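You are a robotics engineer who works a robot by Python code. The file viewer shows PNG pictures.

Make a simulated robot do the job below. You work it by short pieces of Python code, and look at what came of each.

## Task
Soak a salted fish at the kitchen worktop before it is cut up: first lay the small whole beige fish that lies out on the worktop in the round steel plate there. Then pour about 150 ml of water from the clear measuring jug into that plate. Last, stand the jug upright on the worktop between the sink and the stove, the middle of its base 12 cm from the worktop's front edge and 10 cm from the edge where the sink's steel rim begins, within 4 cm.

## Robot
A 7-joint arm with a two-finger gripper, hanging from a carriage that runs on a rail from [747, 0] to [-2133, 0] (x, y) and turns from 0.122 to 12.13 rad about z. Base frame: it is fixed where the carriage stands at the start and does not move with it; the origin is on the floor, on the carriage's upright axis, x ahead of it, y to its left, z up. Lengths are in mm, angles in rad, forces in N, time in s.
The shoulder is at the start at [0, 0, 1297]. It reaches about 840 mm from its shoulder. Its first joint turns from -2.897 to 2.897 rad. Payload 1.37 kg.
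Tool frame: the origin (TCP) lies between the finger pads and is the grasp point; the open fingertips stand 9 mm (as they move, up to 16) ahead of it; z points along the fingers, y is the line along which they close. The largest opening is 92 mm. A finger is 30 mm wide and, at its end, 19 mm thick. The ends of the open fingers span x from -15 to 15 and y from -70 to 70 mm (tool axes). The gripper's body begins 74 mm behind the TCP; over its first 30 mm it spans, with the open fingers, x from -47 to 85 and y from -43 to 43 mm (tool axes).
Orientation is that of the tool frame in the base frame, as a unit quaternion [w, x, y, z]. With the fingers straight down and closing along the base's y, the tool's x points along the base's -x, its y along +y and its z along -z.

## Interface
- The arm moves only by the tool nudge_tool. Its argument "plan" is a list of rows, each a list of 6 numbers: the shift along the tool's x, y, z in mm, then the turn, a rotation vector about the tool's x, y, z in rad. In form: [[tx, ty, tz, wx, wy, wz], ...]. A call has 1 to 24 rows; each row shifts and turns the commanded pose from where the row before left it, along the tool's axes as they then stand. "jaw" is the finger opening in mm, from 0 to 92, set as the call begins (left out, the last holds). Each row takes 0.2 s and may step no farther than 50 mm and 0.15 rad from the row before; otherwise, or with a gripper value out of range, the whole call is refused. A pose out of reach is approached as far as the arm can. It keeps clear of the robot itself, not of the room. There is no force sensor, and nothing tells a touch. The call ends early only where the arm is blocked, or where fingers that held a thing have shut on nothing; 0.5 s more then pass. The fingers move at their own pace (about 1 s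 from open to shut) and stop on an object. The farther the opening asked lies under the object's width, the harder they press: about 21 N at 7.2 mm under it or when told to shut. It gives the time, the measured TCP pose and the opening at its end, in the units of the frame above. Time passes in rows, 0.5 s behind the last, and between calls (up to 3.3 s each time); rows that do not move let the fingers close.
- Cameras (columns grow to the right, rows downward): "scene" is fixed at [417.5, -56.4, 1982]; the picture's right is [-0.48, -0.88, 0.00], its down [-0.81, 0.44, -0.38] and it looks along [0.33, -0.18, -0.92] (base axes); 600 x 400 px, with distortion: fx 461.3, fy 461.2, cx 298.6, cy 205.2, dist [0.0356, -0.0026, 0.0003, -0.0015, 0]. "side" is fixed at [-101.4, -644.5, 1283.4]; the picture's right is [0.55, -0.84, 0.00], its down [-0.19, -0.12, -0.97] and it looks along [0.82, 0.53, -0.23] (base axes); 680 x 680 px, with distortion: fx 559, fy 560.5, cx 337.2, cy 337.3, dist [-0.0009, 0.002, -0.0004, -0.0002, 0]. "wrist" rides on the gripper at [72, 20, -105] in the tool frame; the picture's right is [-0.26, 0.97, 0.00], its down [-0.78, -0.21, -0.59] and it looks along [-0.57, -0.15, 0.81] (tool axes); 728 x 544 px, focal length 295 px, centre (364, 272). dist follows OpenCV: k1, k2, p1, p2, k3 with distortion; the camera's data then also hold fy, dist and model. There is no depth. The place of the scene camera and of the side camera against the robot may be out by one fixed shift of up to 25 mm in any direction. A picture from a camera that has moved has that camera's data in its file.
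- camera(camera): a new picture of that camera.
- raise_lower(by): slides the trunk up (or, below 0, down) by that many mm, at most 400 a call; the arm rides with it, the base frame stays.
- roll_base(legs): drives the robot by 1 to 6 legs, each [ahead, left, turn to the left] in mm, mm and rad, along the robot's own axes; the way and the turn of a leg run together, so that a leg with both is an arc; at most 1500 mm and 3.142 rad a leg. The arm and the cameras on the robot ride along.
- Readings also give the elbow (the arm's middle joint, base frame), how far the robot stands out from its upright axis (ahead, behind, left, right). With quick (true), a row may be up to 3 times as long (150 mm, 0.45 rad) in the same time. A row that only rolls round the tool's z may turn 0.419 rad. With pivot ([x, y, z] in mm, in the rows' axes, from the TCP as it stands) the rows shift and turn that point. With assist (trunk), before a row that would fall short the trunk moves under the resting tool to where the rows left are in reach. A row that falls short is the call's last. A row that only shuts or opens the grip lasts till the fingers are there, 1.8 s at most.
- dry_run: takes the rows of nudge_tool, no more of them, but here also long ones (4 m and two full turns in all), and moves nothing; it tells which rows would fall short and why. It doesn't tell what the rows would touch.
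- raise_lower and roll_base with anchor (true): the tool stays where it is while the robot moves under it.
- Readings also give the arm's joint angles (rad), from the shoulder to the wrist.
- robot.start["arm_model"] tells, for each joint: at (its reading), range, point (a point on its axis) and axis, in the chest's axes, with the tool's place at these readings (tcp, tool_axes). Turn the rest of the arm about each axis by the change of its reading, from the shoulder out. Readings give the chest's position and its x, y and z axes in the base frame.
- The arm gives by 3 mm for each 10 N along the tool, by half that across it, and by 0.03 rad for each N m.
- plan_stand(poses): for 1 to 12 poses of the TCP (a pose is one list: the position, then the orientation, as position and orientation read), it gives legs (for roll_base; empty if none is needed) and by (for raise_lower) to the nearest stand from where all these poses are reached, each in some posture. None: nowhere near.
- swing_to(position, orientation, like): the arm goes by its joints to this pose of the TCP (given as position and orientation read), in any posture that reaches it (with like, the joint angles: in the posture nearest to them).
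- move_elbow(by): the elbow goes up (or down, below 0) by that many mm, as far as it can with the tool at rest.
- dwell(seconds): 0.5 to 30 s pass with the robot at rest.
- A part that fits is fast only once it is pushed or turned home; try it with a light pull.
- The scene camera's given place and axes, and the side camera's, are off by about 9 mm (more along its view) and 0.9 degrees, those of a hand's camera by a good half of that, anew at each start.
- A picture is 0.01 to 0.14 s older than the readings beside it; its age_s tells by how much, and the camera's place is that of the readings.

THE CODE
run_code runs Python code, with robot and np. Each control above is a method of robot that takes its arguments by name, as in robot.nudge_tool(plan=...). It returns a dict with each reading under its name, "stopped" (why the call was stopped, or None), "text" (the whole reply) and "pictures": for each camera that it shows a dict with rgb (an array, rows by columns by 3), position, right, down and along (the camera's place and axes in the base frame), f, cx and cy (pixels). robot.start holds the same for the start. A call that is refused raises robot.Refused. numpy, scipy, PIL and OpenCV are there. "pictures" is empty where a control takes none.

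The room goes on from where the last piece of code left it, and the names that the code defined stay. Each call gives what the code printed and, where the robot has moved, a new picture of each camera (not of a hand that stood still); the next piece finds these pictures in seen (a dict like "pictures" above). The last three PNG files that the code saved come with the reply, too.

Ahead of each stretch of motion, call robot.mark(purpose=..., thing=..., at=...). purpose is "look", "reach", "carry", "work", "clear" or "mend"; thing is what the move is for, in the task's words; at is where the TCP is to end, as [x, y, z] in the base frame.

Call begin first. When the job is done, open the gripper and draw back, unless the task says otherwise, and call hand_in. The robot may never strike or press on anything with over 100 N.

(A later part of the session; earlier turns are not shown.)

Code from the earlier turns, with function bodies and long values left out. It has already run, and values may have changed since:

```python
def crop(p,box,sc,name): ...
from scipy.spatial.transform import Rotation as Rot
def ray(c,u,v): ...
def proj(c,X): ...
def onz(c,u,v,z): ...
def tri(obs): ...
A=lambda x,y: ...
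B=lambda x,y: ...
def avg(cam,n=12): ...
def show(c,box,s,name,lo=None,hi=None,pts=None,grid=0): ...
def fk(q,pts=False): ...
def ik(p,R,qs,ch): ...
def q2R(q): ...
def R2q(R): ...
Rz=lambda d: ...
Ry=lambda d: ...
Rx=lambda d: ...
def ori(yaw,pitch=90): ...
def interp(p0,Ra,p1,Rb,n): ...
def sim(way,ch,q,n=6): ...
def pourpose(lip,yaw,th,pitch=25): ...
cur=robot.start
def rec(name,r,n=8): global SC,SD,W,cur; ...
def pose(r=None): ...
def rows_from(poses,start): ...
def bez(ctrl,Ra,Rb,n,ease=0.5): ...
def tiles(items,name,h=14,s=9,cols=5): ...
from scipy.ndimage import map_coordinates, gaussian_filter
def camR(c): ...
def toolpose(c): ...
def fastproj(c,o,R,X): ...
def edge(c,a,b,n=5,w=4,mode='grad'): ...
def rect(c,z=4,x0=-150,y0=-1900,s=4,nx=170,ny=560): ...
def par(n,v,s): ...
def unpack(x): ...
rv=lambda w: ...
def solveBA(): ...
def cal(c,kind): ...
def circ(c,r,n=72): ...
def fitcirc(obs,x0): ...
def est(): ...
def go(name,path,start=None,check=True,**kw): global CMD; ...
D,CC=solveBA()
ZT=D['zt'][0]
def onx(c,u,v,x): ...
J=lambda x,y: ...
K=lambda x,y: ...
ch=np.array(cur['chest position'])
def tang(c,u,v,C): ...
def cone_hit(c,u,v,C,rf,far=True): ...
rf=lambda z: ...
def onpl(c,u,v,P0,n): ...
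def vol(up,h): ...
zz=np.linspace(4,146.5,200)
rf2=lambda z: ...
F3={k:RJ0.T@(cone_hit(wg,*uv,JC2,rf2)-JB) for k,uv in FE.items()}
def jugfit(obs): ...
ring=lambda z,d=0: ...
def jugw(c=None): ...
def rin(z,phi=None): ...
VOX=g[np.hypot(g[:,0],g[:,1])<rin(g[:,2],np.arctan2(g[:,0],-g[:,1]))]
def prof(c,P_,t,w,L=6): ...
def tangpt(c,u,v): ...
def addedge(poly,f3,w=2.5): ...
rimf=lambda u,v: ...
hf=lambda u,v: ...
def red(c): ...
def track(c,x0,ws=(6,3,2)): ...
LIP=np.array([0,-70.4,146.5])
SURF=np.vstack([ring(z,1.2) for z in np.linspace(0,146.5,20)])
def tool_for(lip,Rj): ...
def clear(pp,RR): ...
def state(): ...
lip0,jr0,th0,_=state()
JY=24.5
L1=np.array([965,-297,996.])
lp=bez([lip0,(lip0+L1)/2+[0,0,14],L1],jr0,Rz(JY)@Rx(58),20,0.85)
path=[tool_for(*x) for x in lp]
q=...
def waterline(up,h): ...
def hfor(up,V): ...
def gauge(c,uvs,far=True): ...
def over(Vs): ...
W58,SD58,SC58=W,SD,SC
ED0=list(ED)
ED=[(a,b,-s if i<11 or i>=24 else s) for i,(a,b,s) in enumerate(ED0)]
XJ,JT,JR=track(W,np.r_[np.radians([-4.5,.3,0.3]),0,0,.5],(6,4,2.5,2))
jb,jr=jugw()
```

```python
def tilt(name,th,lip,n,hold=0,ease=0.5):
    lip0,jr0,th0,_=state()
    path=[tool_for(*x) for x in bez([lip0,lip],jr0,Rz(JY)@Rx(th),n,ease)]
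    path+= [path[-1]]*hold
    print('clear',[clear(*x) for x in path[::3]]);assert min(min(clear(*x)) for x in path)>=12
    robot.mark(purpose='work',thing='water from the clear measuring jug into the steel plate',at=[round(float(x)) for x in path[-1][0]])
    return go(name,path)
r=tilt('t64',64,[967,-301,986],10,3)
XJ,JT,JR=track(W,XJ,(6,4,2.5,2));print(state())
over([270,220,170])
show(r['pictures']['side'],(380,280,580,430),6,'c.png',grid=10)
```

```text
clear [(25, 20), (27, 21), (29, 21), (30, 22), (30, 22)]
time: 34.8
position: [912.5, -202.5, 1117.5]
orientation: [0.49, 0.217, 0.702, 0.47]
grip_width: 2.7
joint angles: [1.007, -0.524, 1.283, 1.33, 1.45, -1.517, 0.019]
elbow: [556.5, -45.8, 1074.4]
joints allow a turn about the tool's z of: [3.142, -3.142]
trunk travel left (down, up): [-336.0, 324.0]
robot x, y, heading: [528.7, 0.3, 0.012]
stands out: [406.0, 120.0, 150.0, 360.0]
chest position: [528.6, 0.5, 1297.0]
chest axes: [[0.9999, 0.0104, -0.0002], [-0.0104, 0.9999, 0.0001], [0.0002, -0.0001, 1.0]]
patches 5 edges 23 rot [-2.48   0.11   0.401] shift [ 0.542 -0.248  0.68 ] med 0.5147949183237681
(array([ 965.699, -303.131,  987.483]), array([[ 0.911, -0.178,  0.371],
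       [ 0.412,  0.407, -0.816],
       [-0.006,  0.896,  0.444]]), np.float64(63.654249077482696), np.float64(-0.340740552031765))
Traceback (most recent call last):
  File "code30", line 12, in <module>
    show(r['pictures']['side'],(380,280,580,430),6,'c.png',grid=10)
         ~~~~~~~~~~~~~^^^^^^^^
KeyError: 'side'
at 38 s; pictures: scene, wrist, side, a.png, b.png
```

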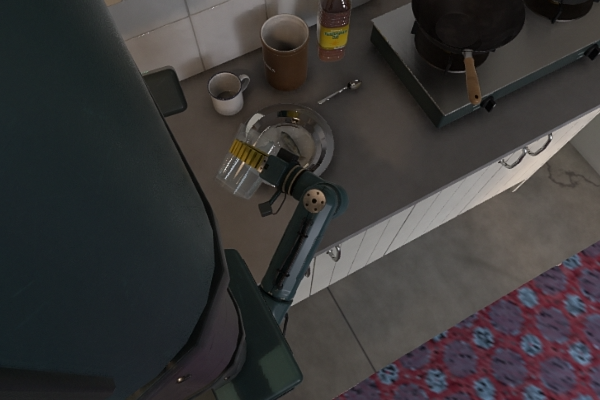

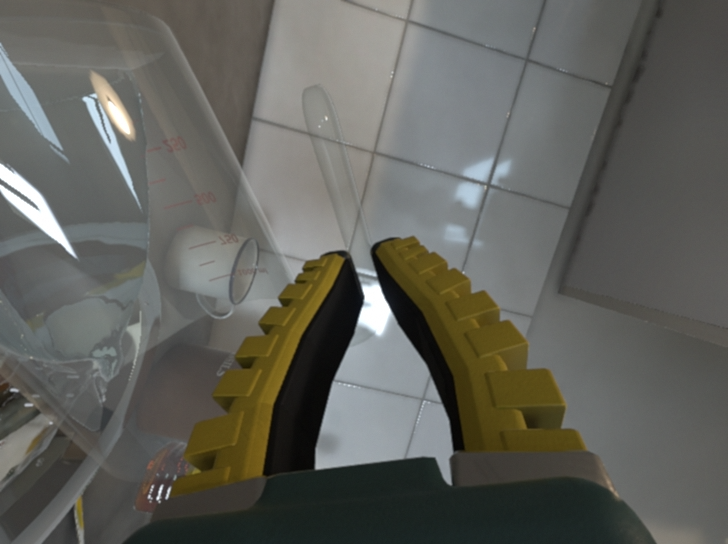

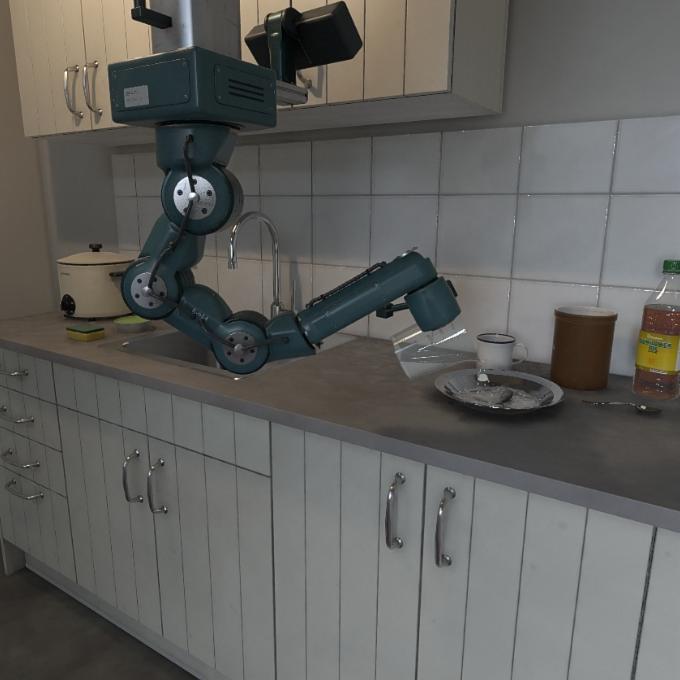

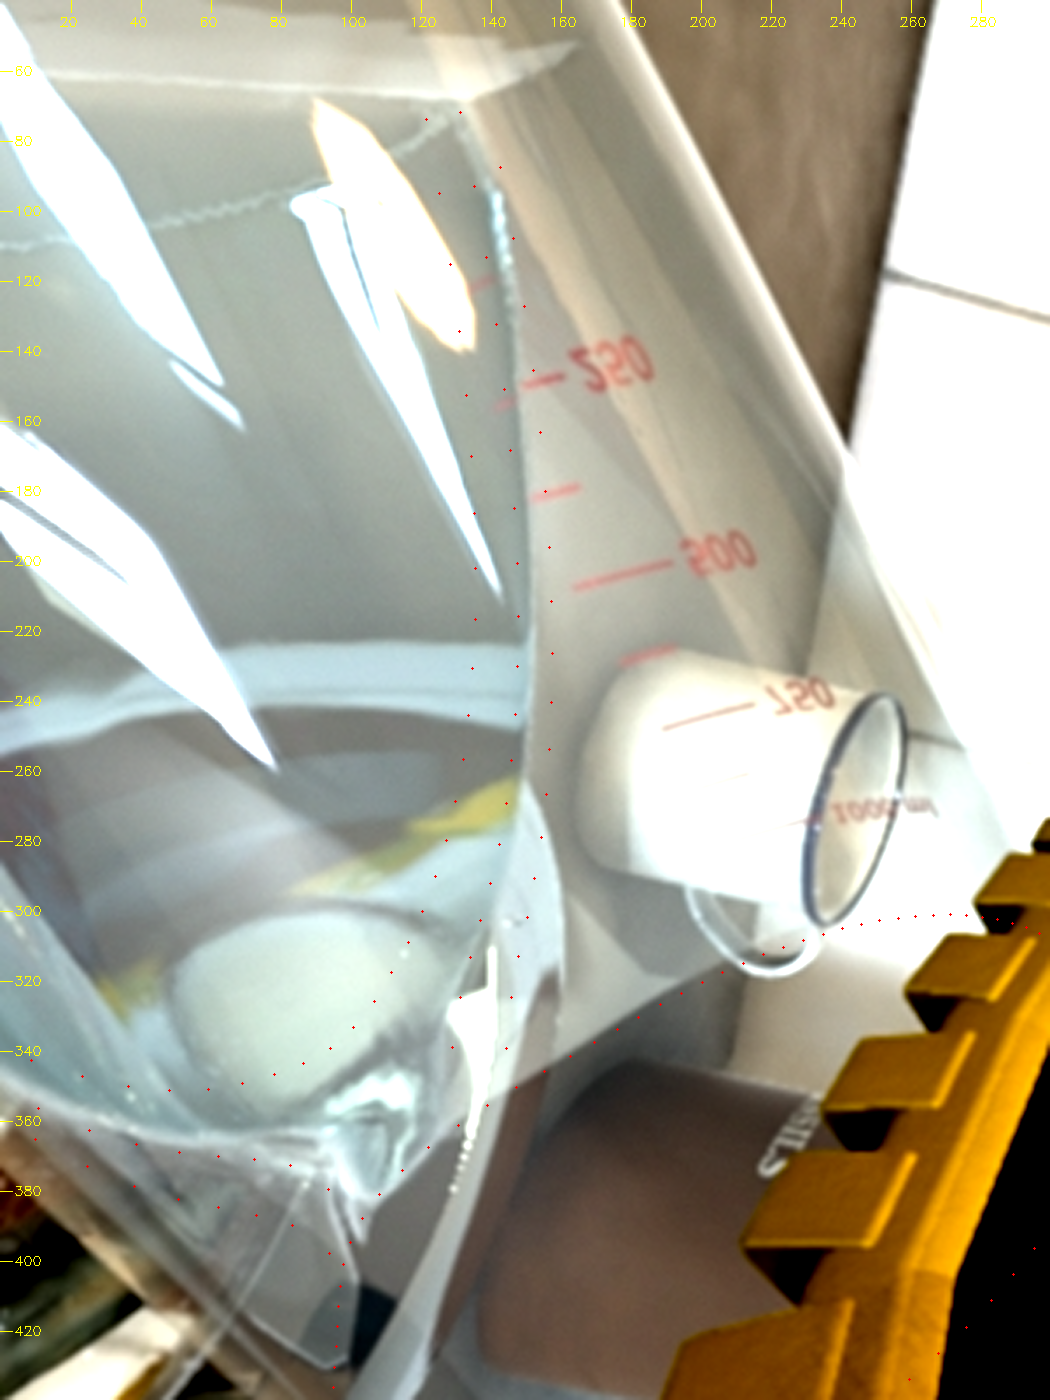

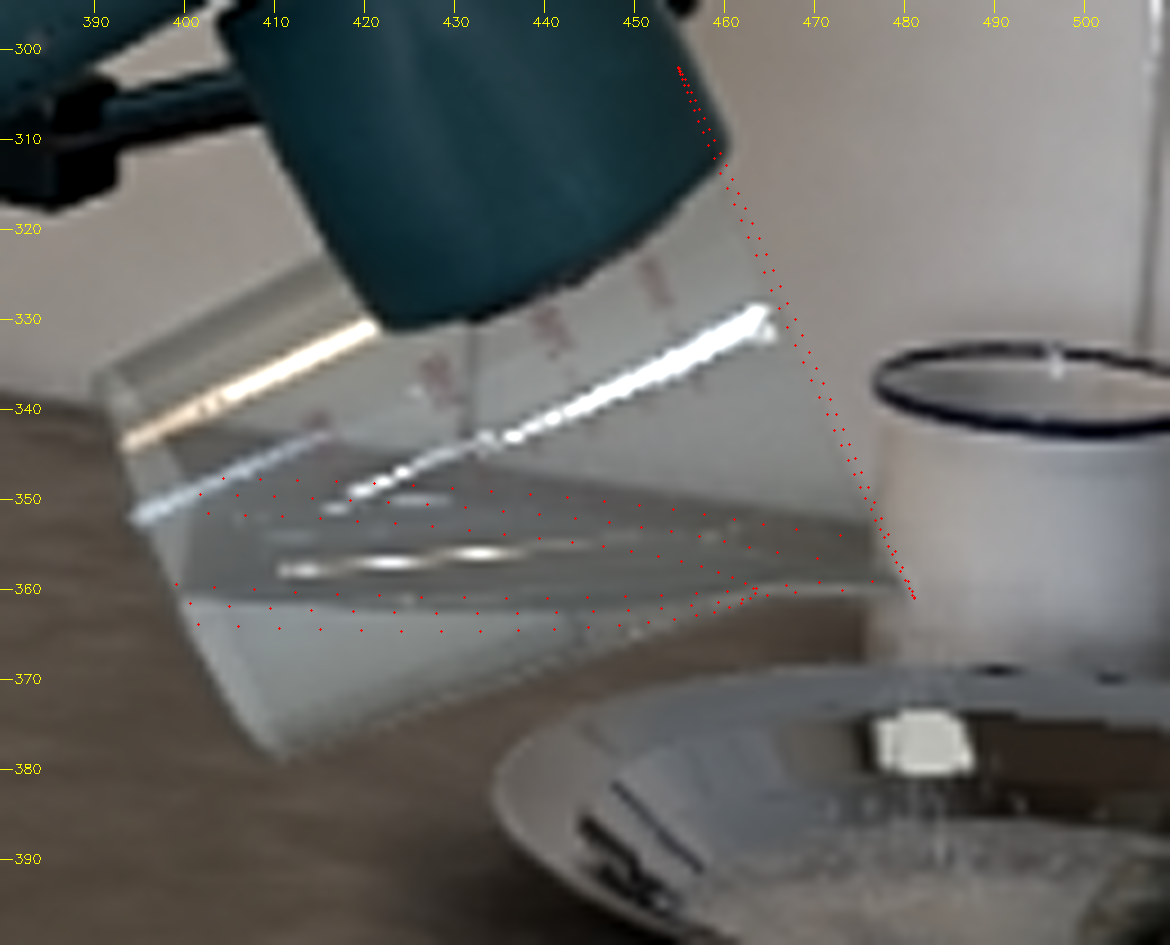

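```python
def autog(c,Vs=np.arange(60,300,2.),verbose=False):
    jb,jr=jugw(c);up=jr[2];w=cal(c,'w');S=np.sort(VOX[::10]@up)
    f=c['f32'] if 'f32' in c else c['rgb'].astype(np.float32)
    lg=np.log(gaussian_filter(f,(.8,.8,0))+5);ch_=lg[...,0]-lg[...,2]*.5-lg[...,1]*.5;lum=lg.mean(2)
    z=np.linspace(22,85,60);r=rin(z);A_=np.hypot(up[0],up[1]);a0=np.arctan2(up[0],up[1]);P1=[];P2=[]
    for V in Vs:
        h=S[int(V*100)];an=a0+np.arccos(np.clip((h-z*up[2])/(r*A_),-1,1))
        uv=proj(w,jb+np.stack([r*np.sin(an),r*np.cos(an),z],1)@jr.T)
        P1.append(map_coordinates(ch_,uv.T[::-1],order=1));P2.append(map_coordinates(lum,uv.T[::-1],order=1))
    g1=np.median(np.gradient(gaussian_filter(np.array(P1),(1.5,1)),axis=0),axis=1);g2=np.median(np.abs(np.gradient(gaussian_filter(np.array(P2),(1,1)),axis=0)),axis=1)
    return Vs[np.argmax(g1)],Vs[np.argmax(gaussian_filter(g2,1.5))]
W64=W
print('t34.8',autog(W64))
W=avg('wrist',8);SD=avg('side',8);print(robot.camera(camera='side'). keys())
XJ,JT,JR=track(W,XJ,(3,2));print(state()[2])
print('now',autog(W),'ref 270:',autog(W58))
over([autog(W)[0]])
show(SD,(380,280,580,430),6,'c.png',grid=10)
```

```text
t34.8 (np.float64(242.0), np.float64(240.0))
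dict_keys(['stopped', 'text', 'taken', 'pictures'])
patches 5 edges 22 rot [-2.314  0.13   0.222] shift [ 0.52  -0.235  0.799] med 0.48648345591866854
63.463616988551436
now (np.float64(220.0), np.float64(220.0)) ref 270: (np.float64(270.0), np.float64(260.0))
at 44 s; pictures: a.png, b.png, c.png
```

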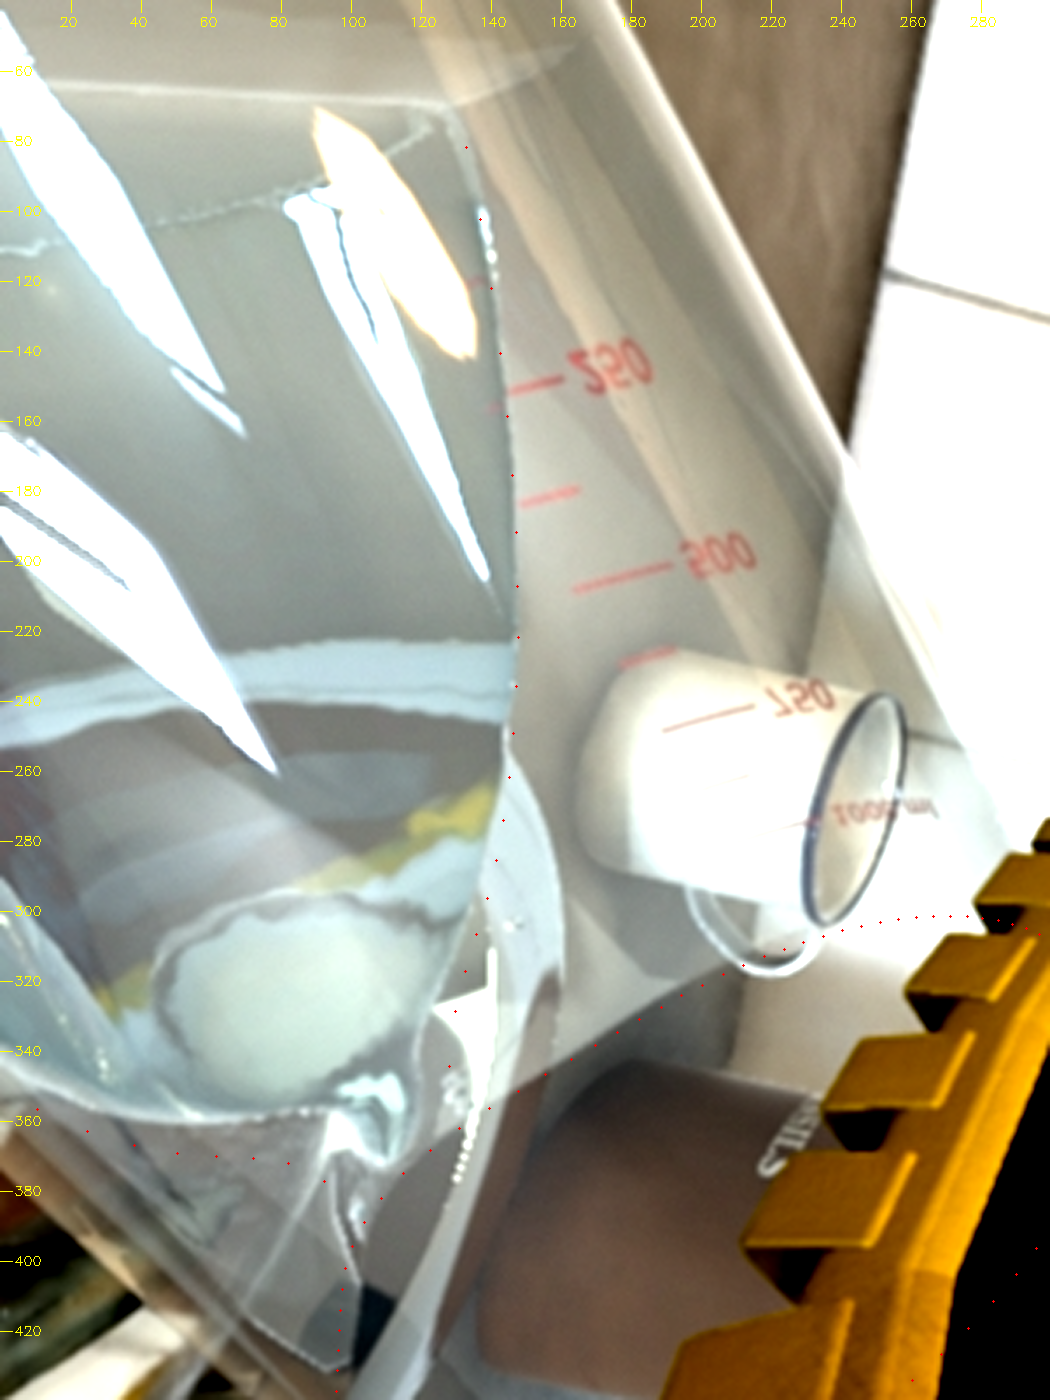

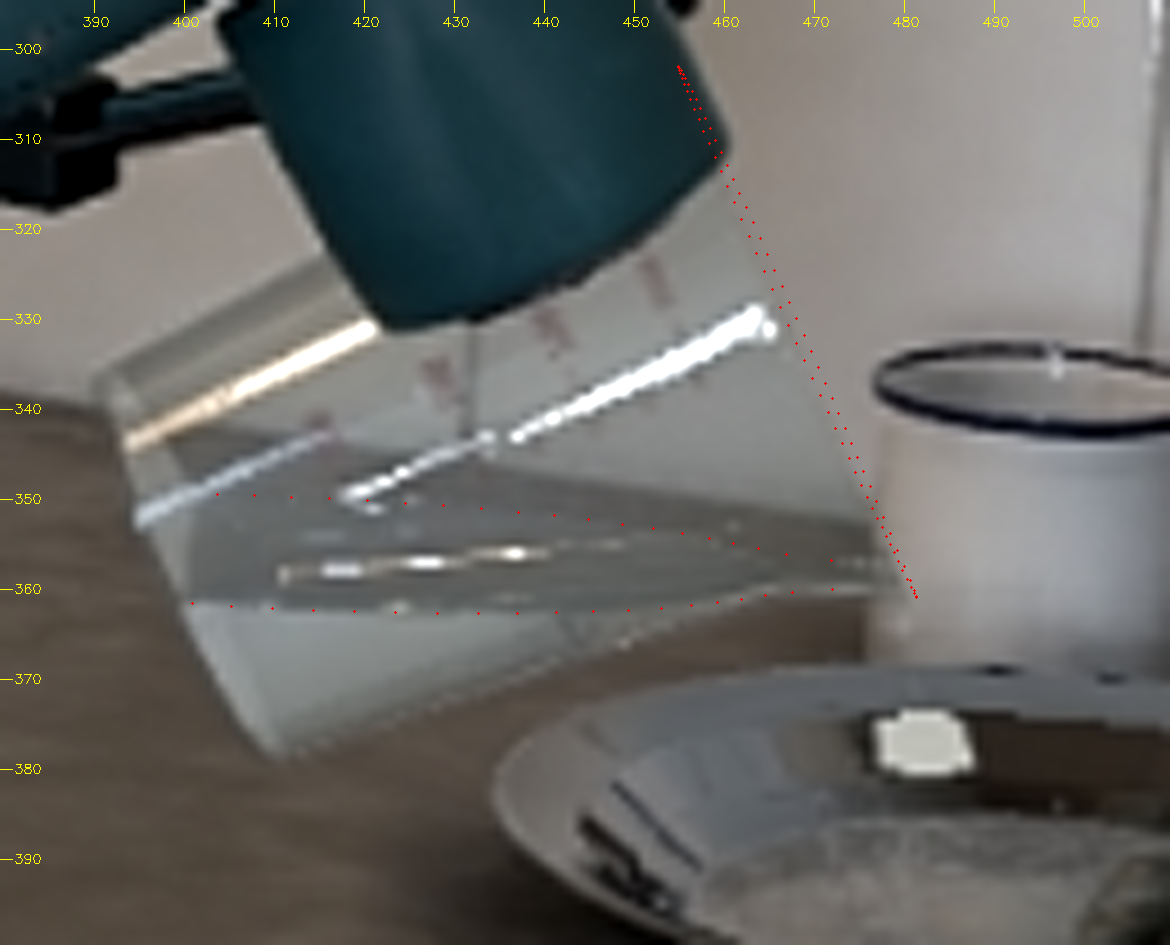

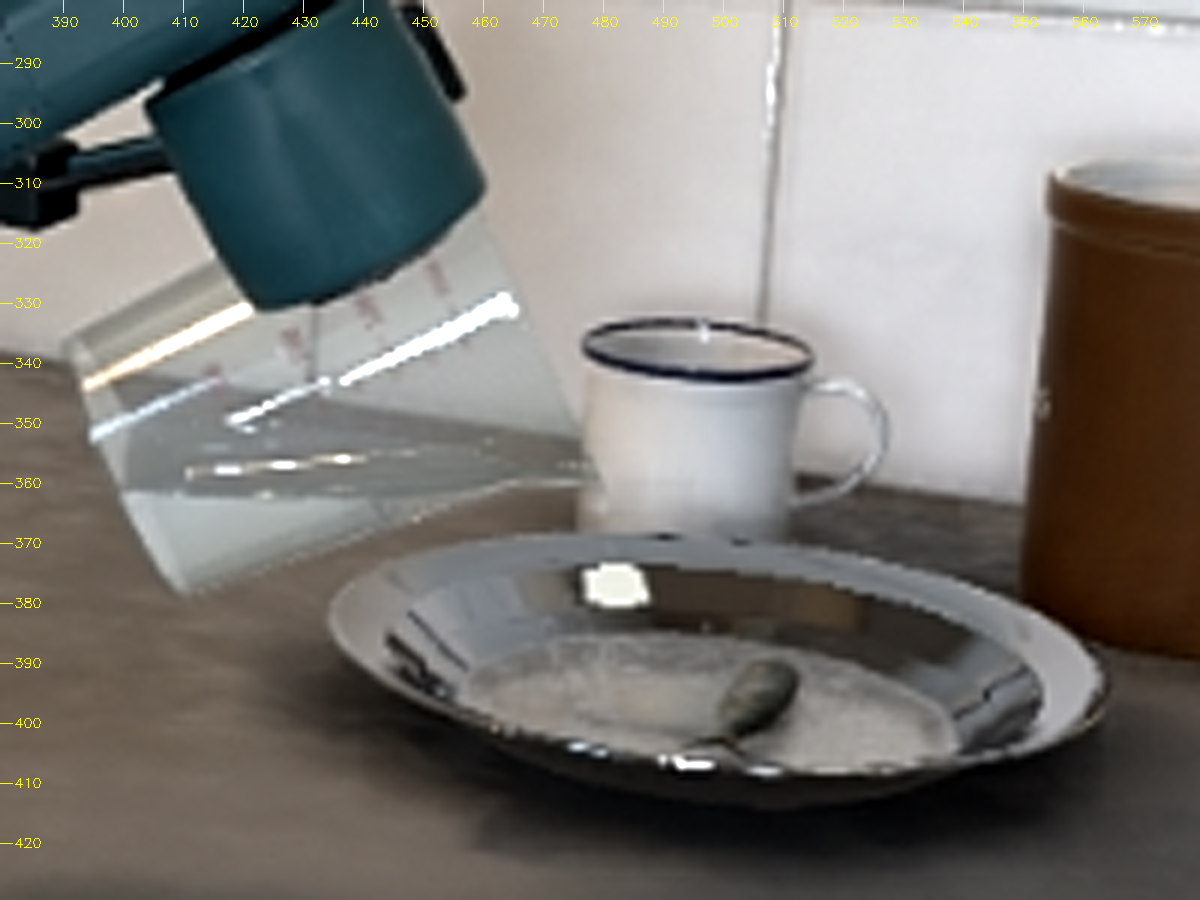

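```python
import time
def quick(Vmax,Vmin):
    global W,XJ,JT,JR
    W=avg('wrist',1);XJ,JT,JR=track(W,XJ,(2.5,))
    return autog(W,np.arange(Vmin,Vmax,1.5))
LP=[966,-301,978]
cur=tilt(None,69.7,LP,8,0,0.3);th=69.7;V=185;HIST=[]
for i in range(14):
    t0=time.time();a,b=quick(V+9,max(80,V-70));V=a if abs(a-b)>8 else (a+b)/2
    HIST.append(W);print('t',cur['time'],'tilt',round(state()[2],2),'V',a,b,round(time.time()-t0,2))
    if V<=123.5: break
    if V>133 and th<71.6:
        th+=0.7;p,R=est();lip=p+R@(JT+JR@LIP);dR=Rot.from_rotvec(np.radians(.7)*Rz(JY)[:,0]).as_matrix()
        cur=robot.nudge_tool(plan=rows_from([(lip+dR@(p-lip),dR@R)],(p,R)))
    else: cur=robot.dwell(seconds=0.5)
lip0,jr0,th0,_=state()
path=[tool_for(*x) for x in bez([lip0,[965,-299,1000]],jr0,Rz(JY)@Rx(55),5,0.3)]
go('back',path,check=False)
XJ,JT,JR=track(W,XJ,(4,2.5,2));print(state()[2],autog(W))
over([120])
show(SD,(380,280,580,430),6,'c.png',grid=10)
```

```text
clear [(32, 22), (34, 23), (36, 24)]
patches 5 edges 23 rot [-1.898  0.374  0.05 ] shift [ 0.526 -0.28   0.462] med 0.6698613849867148
t 46.1 tilt 69.65 V 190.0 182.5 3.31
patches 5 edges 24 rot [-2.036  0.187  0.058] shift [ 0.516 -0.308  0.56 ] med 0.7502602229008442
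t 47.0 tilt 70.36 V 162.75 158.25 3.52
patches 5 edges 24 rot [-2.028 -0.063  0.206] shift [ 0.543 -0.417  0.387] med 0.5481665647581068
t 47.9 tilt 71.13 V 147.5 141.5 3.54
patches 5 edges 23 rot [-1.96   0.297  0.015] shift [ 0.466 -0.271  0.524] med 0.502159736337993
t 48.9 tilt 72.07 V 131.0 128.0 3.5
patches 5 edges 23 rot [-1.803  0.226  0.049] shift [ 0.491 -0.294  0.458] med 0.5655593125170011
t 49.8 tilt 72.03 V 128.0 123.5 3.23
patches 5 edges 23 rot [-1.807  0.337 -0.06 ] shift [ 0.503 -0.262  0.452] med 0.5565405213387017
t 50.7 tilt 71.92 V 116.0 110.0 3.25
time: 52.6
position: [905.3, -179.3, 1111.7]
orientation: [0.525, 0.167, 0.711, 0.437]
grip_width: 2.7
joint angles: [0.997, -0.627, 1.279, 1.421, 1.454, -1.496, -0.136]
elbow: [546.6, -25.9, 1068.9]
joints allow a turn about the tool's z of: [3.142, -2.967]
trunk travel left (down, up): [-336.0, 324.0]
robot x, y, heading: [528.7, 0.3, 0.012]
stands out: [398.0, 128.0, 161.0, 338.0]
chest position: [529.2, 0.2, 1298.1]
chest axes: [[0.9999, 0.0104, -0.0001], [-0.0104, 0.9999, 0.0001], [0.0001, -0.0001, 1.0]]
patches 5 edges 23 rot [-1.968  0.281 -0.049] shift [ 0.536 -0.158  0.537] med 0.5645706334553445
55.259064233007926 (np.float64(120.0), np.float64(122.0))
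at 53 s; pictures: scene, wrist, side, a.png, b.png, c.png
```

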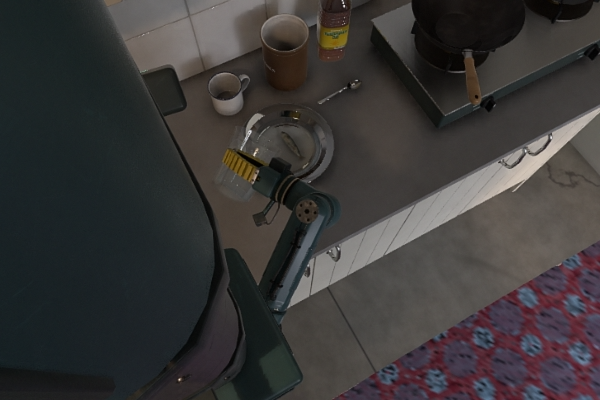

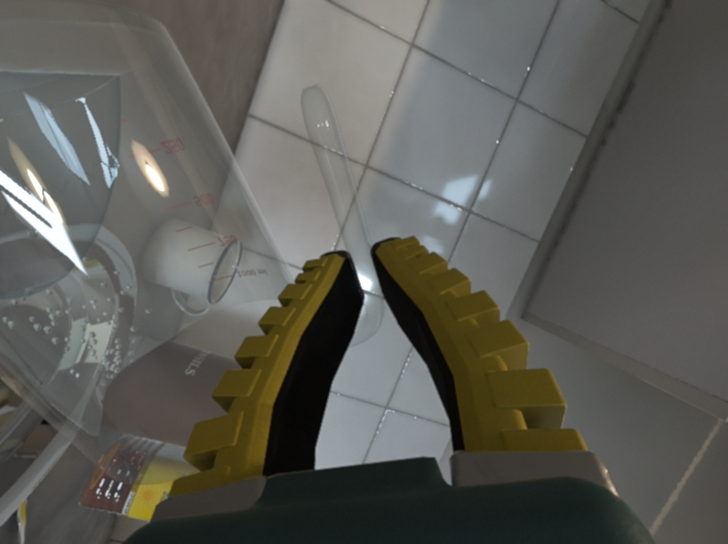

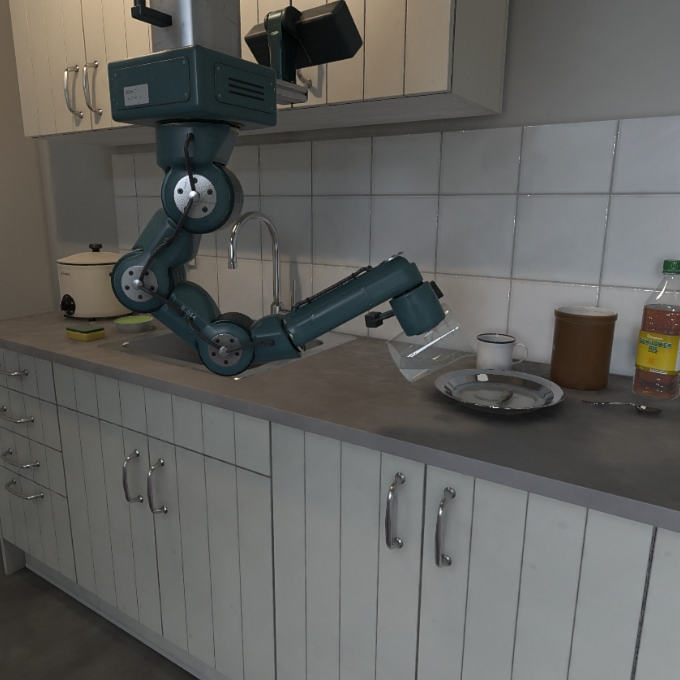

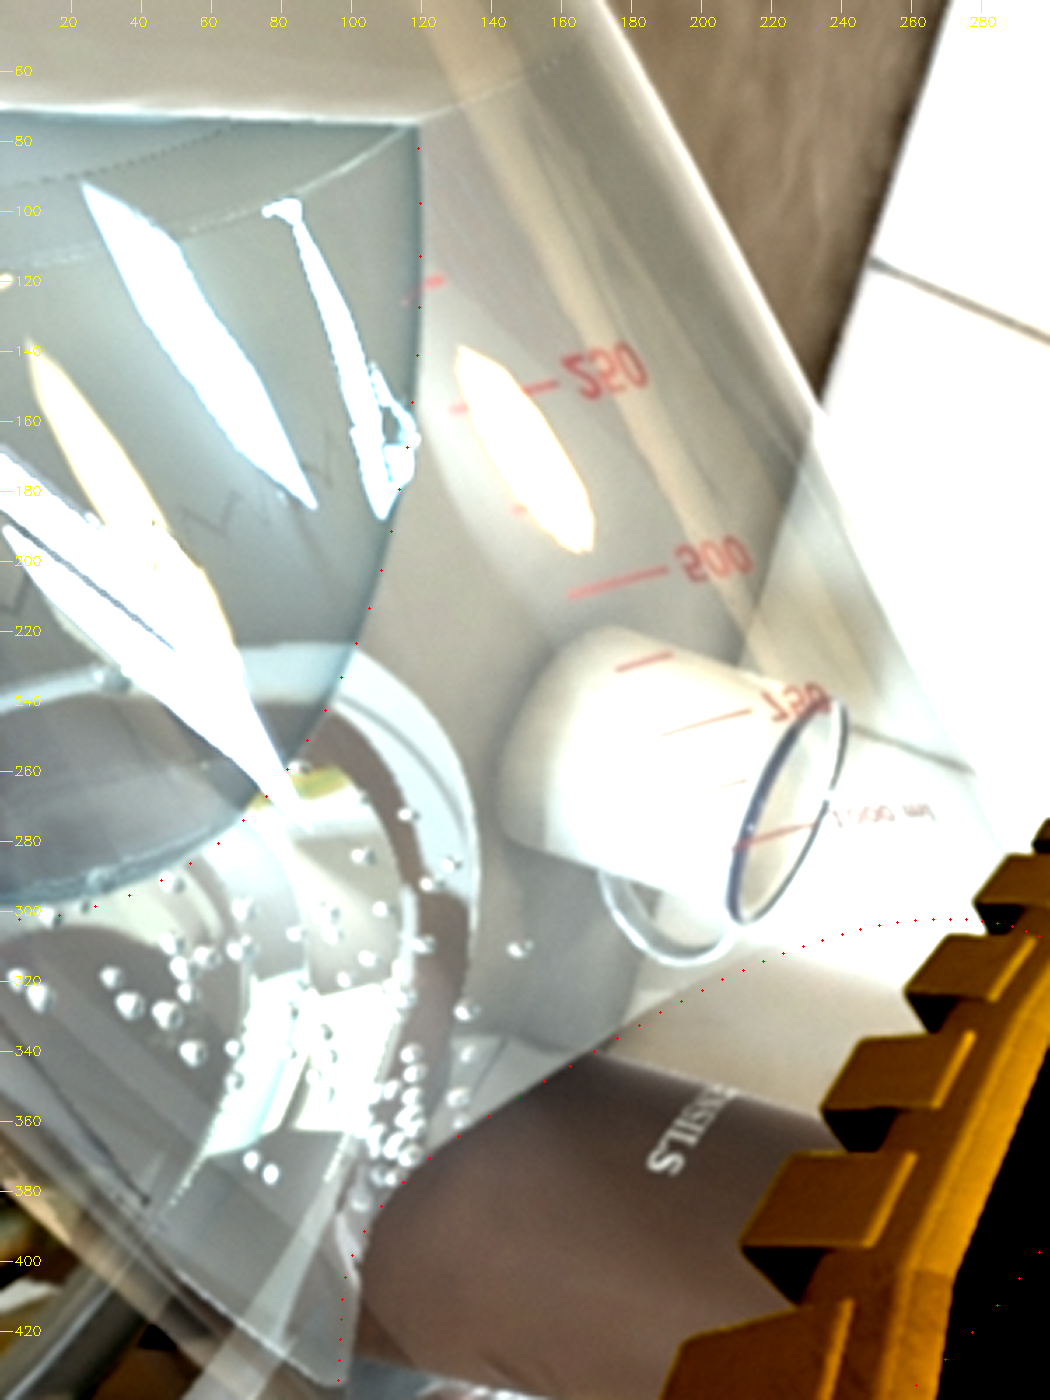

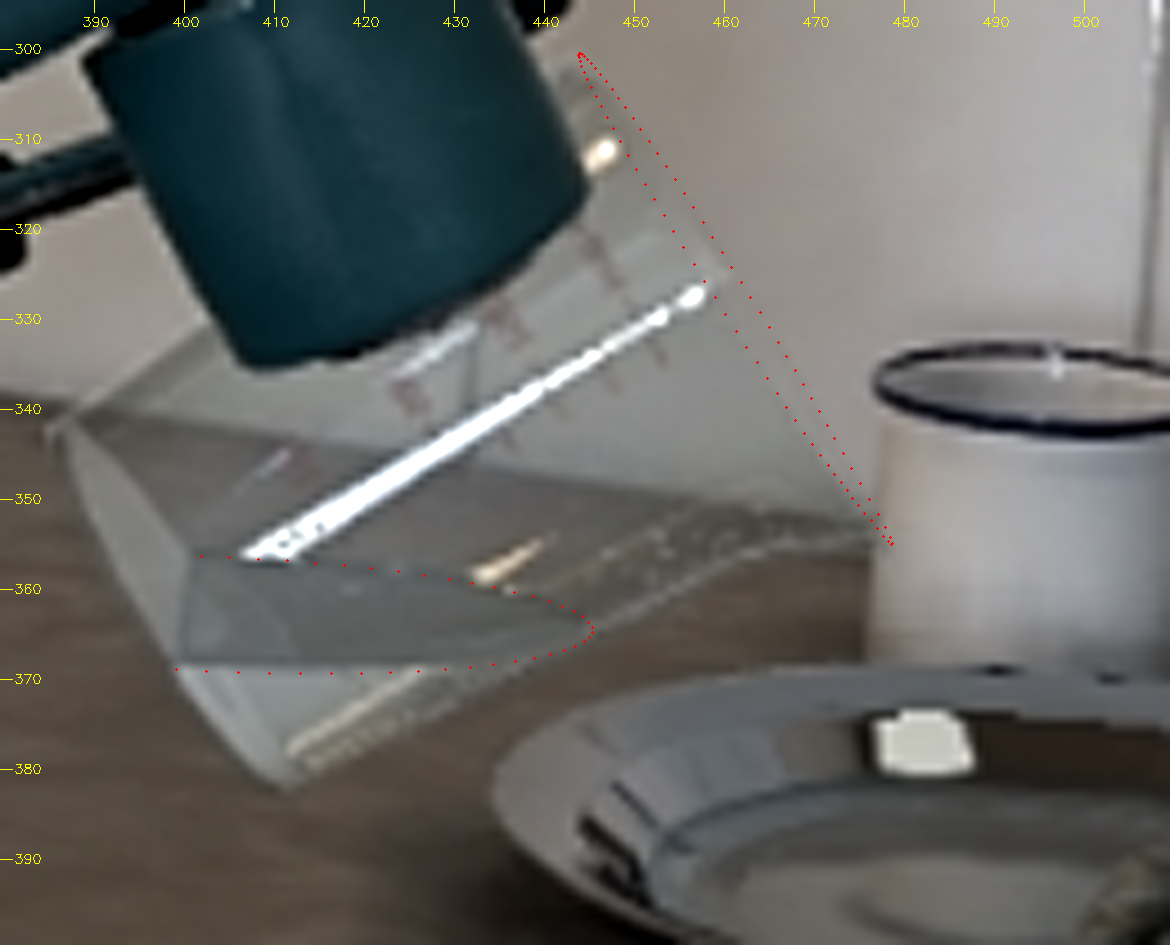

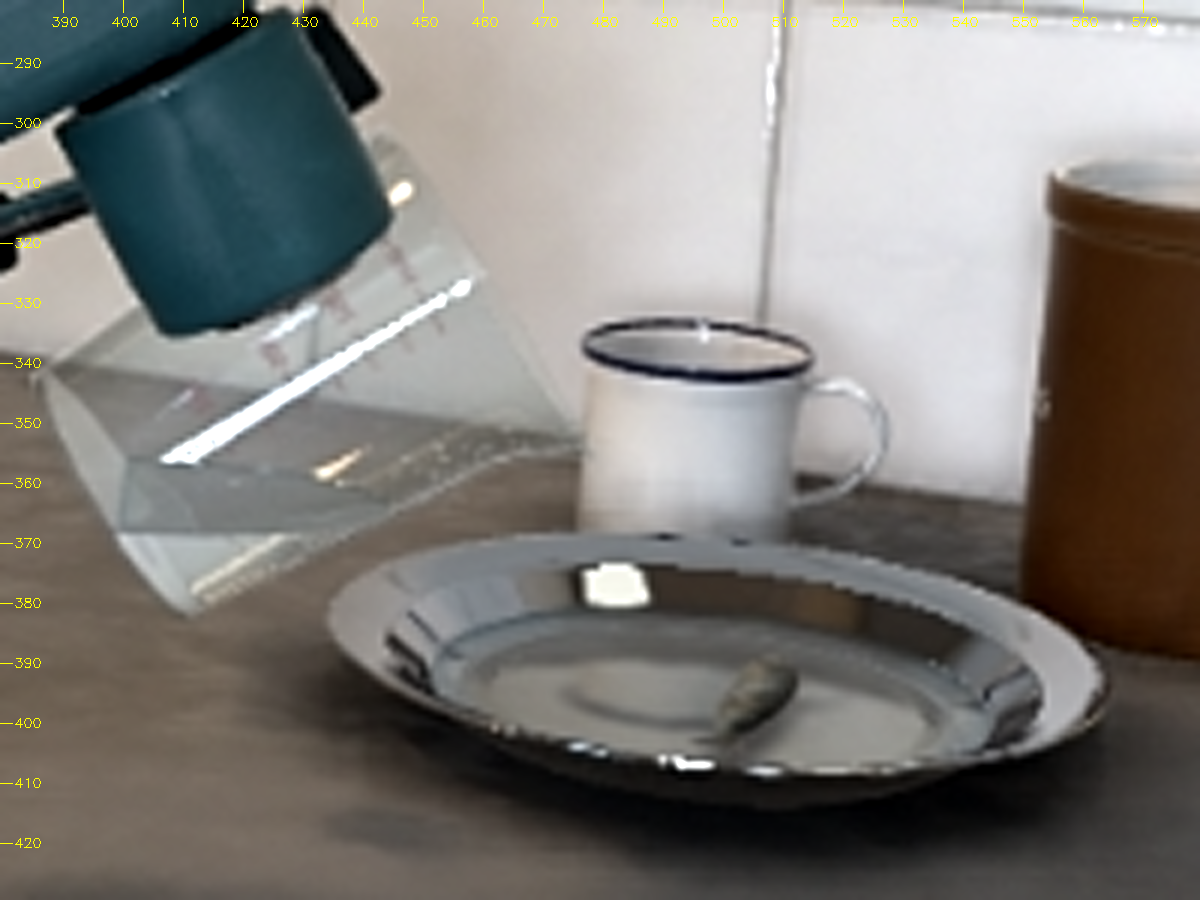

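```python
TG=np.array([D['xe'][0]+120,D['ys'][0]-100,ZT]);print(TG)
MID=np.array([0,0,70.])
def tool_mid(m,Rj):
    R=Rj@JR.T;return np.array(m)-Rj@MID-R@JT,R
p,R=est();jb,jr=p+R@JT,R@JR;m0=jb+jr@MID;m1=TG+[130,0,70+32]
path=[tool_mid(*x) for x in bez([m0,(m0+m1)/2+[0,0,32],m1],jr,Rz(60)@Rx(-1.8),18,0.85)]
q=np.array(cur['joint angles'])
for pp,RR in path[1::2]:
    q,e=ik(pp,RR,q,ch);print(np.round(pp),np.round(q,2),round(e,1),clear(pp,RR),np.round(pp+RR@D['cube']))
assert min(min(clear(*x)) for x in path)>=15
robot.mark(purpose='carry',thing='clear measuring jug',at=[round(float(x)) for x in path[-1][0]-[130,0,32]])
go('upright',path)
XJ,JT,JR=track(W,XJ+np.r_[np.radians([0,0,1.7]),0,0,0],(6,3,2))
p,R=est();print(p+R@JT,(R@JR)[:,2])
```

```text
[805.691  73.117 910.189]
[ 904. -172. 1112.] [ 0.98 -0.65  1.28  1.45  1.46 -1.5  -0.16] 0.0 (24, 24) [ 760. -164. 1085.]
[ 900. -151. 1113.] [ 0.96 -0.7   1.27  1.51  1.48 -1.5  -0.22] 0.0 (26, 36) [ 757. -149. 1080.]
[ 891. -109. 1113.] [ 0.91 -0.8   1.25  1.62  1.51 -1.51 -0.36] 0.0 (29, 60) [ 752. -121. 1068.]
[ 879.  -52. 1107.] [ 0.82 -0.9   1.19  1.74  1.54 -1.51 -0.57] 0.0 (33, 100) [ 749.  -84. 1048.]
[ 867.    9. 1092.] [ 0.68 -0.97  1.12  1.84  1.53 -1.48 -0.83] 0.0 (35, 147) [ 751.  -47. 1023.]
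[ 857.   60. 1072.] [ 0.52 -1.    1.06  1.88  1.5  -1.43 -1.05] 0.0 (35, 190) [757. -17. 999.]
[ 852.   94. 1055.] [ 0.4  -0.99  1.02  1.89  1.46 -1.39 -1.2 ] 0.0 (34, 218) [764.   2. 982.]
[ 849.  110. 1045.] [ 0.33 -0.99  1.    1.88  1.43 -1.36 -1.27] 0.0 (33, 233) [768.  12. 973.]
[ 848.  116. 1042.] [ 0.31 -0.98  0.99  1.88  1.42 -1.35 -1.3 ] 0.0 (30, 238) [770.  16. 970.]
time: 56.6
position: [848.0, 113.7, 1038.8]
orientation: [0.609, -0.375, 0.629, 0.305]
grip_width: 2.7
joint angles: [0.319, -0.953, 0.948, 1.902, 1.415, -1.349, -1.292]
elbow: [439.7, 28.8, 1049.7]
joints allow a turn about the tool's z of: [4.363, -1.745]
trunk travel left (down, up): [-336.0, 324.0]
robot x, y, heading: [528.7, 0.3, 0.012]
stands out: [346.0, 201.0, 134.0, 129.0]
chest position: [529.2, 0.1, 1298.1]
chest axes: [[0.9999, 0.0104, -0.0002], [-0.0104, 0.9999, 0.0], [0.0002, 0.0, 1.0]]
patches 6 edges 17 rot [-4.118 -0.7    1.513] shift [ 0.81  -1.141  1.446] med 0.8699950349699361
[937.944  74.973 935.866] [-0.006 -0.007  1.   ]
at 57 s; pictures: scene, wrist, side
```

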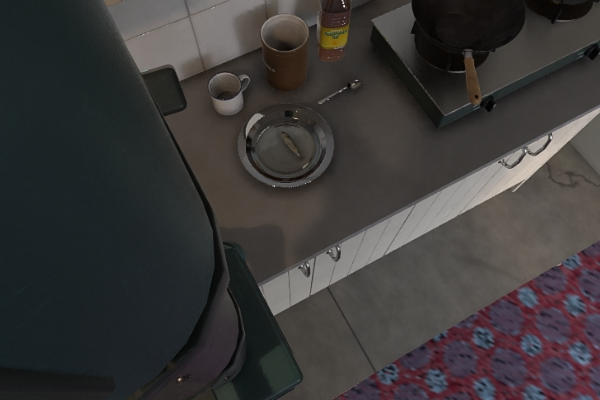

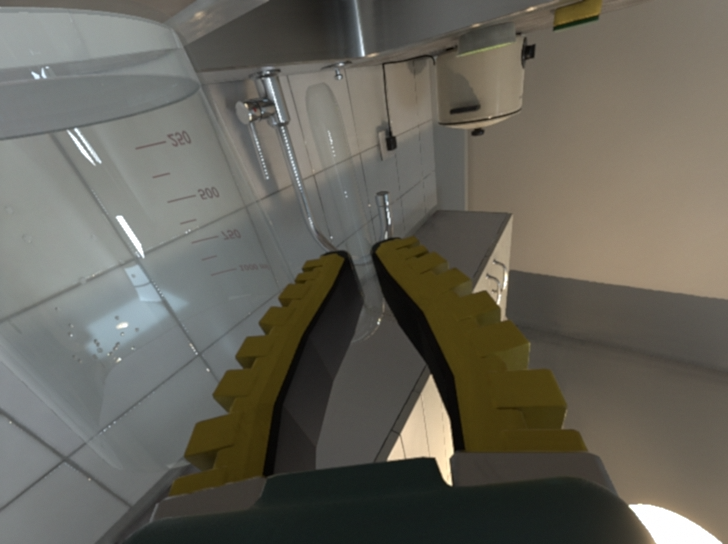

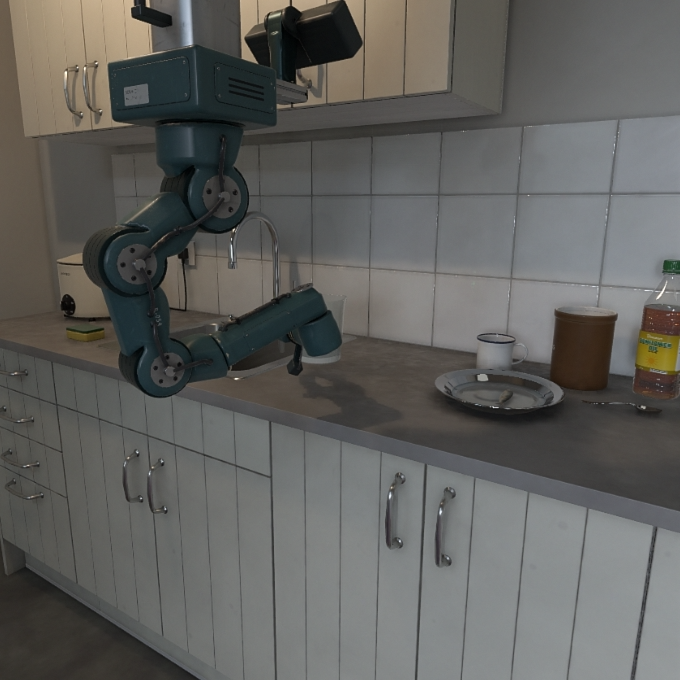

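```python
robot.mark(purpose='carry',thing='clear measuring jug',at=[716,113,1012])
r=robot.roll_base(legs=[[-132,0,0]])
rec('overspot',r)
ED=list(ED0)
XJ,JT,JR=track(W,np.r_[np.radians([-3.5,0.2,1.5]),.5,-.2,.5],(5,3,2))
p,R=est();jb,jr=p+R@JT,R@JR;print(jb,jr[:,2])
jb,jr=jugw();up=jr[2]
show(cal(W,'w'),(0,0,420,480),3,'a.png',grid=20,pts=jb+np.vstack([[e[0] for e in ED],list(F3.values()),waterline(up,hfor(up,120))[::3]])@jr.T)
```

```text
time: 58.1
position: [716.0, 113.1, 1038.7]
orientation: [0.61, -0.375, 0.629, 0.304]
grip_width: 2.7
joint angles: [0.319, -0.953, 0.948, 1.902, 1.417, -1.351, -1.293]
elbow: [311.2, 29.6, 1054.3]
trunk travel left (down, up): [-337.0, 323.0]
robot x, y, heading: [396.6, -0.3, 0.007]
stands out: [346.0, 201.0, 134.0, 130.0]
chest position: [394.5, -1.1, 1298.0]
chest axes: [[1.0, 0.0064, -0.0002], [-0.0064, 1.0, -0.0001], [0.0002, 0.0001, 1.0]]
patches 5 edges 19 rot [-4.629  0.054  1.145] shift [ 0.692 -1.008  1.424] med 0.7217692507101298
[806.367  73.008 936.831] [-0.006  0.009  1.   ]
at 58 s; pictures: scene, wrist, side, a.png
```

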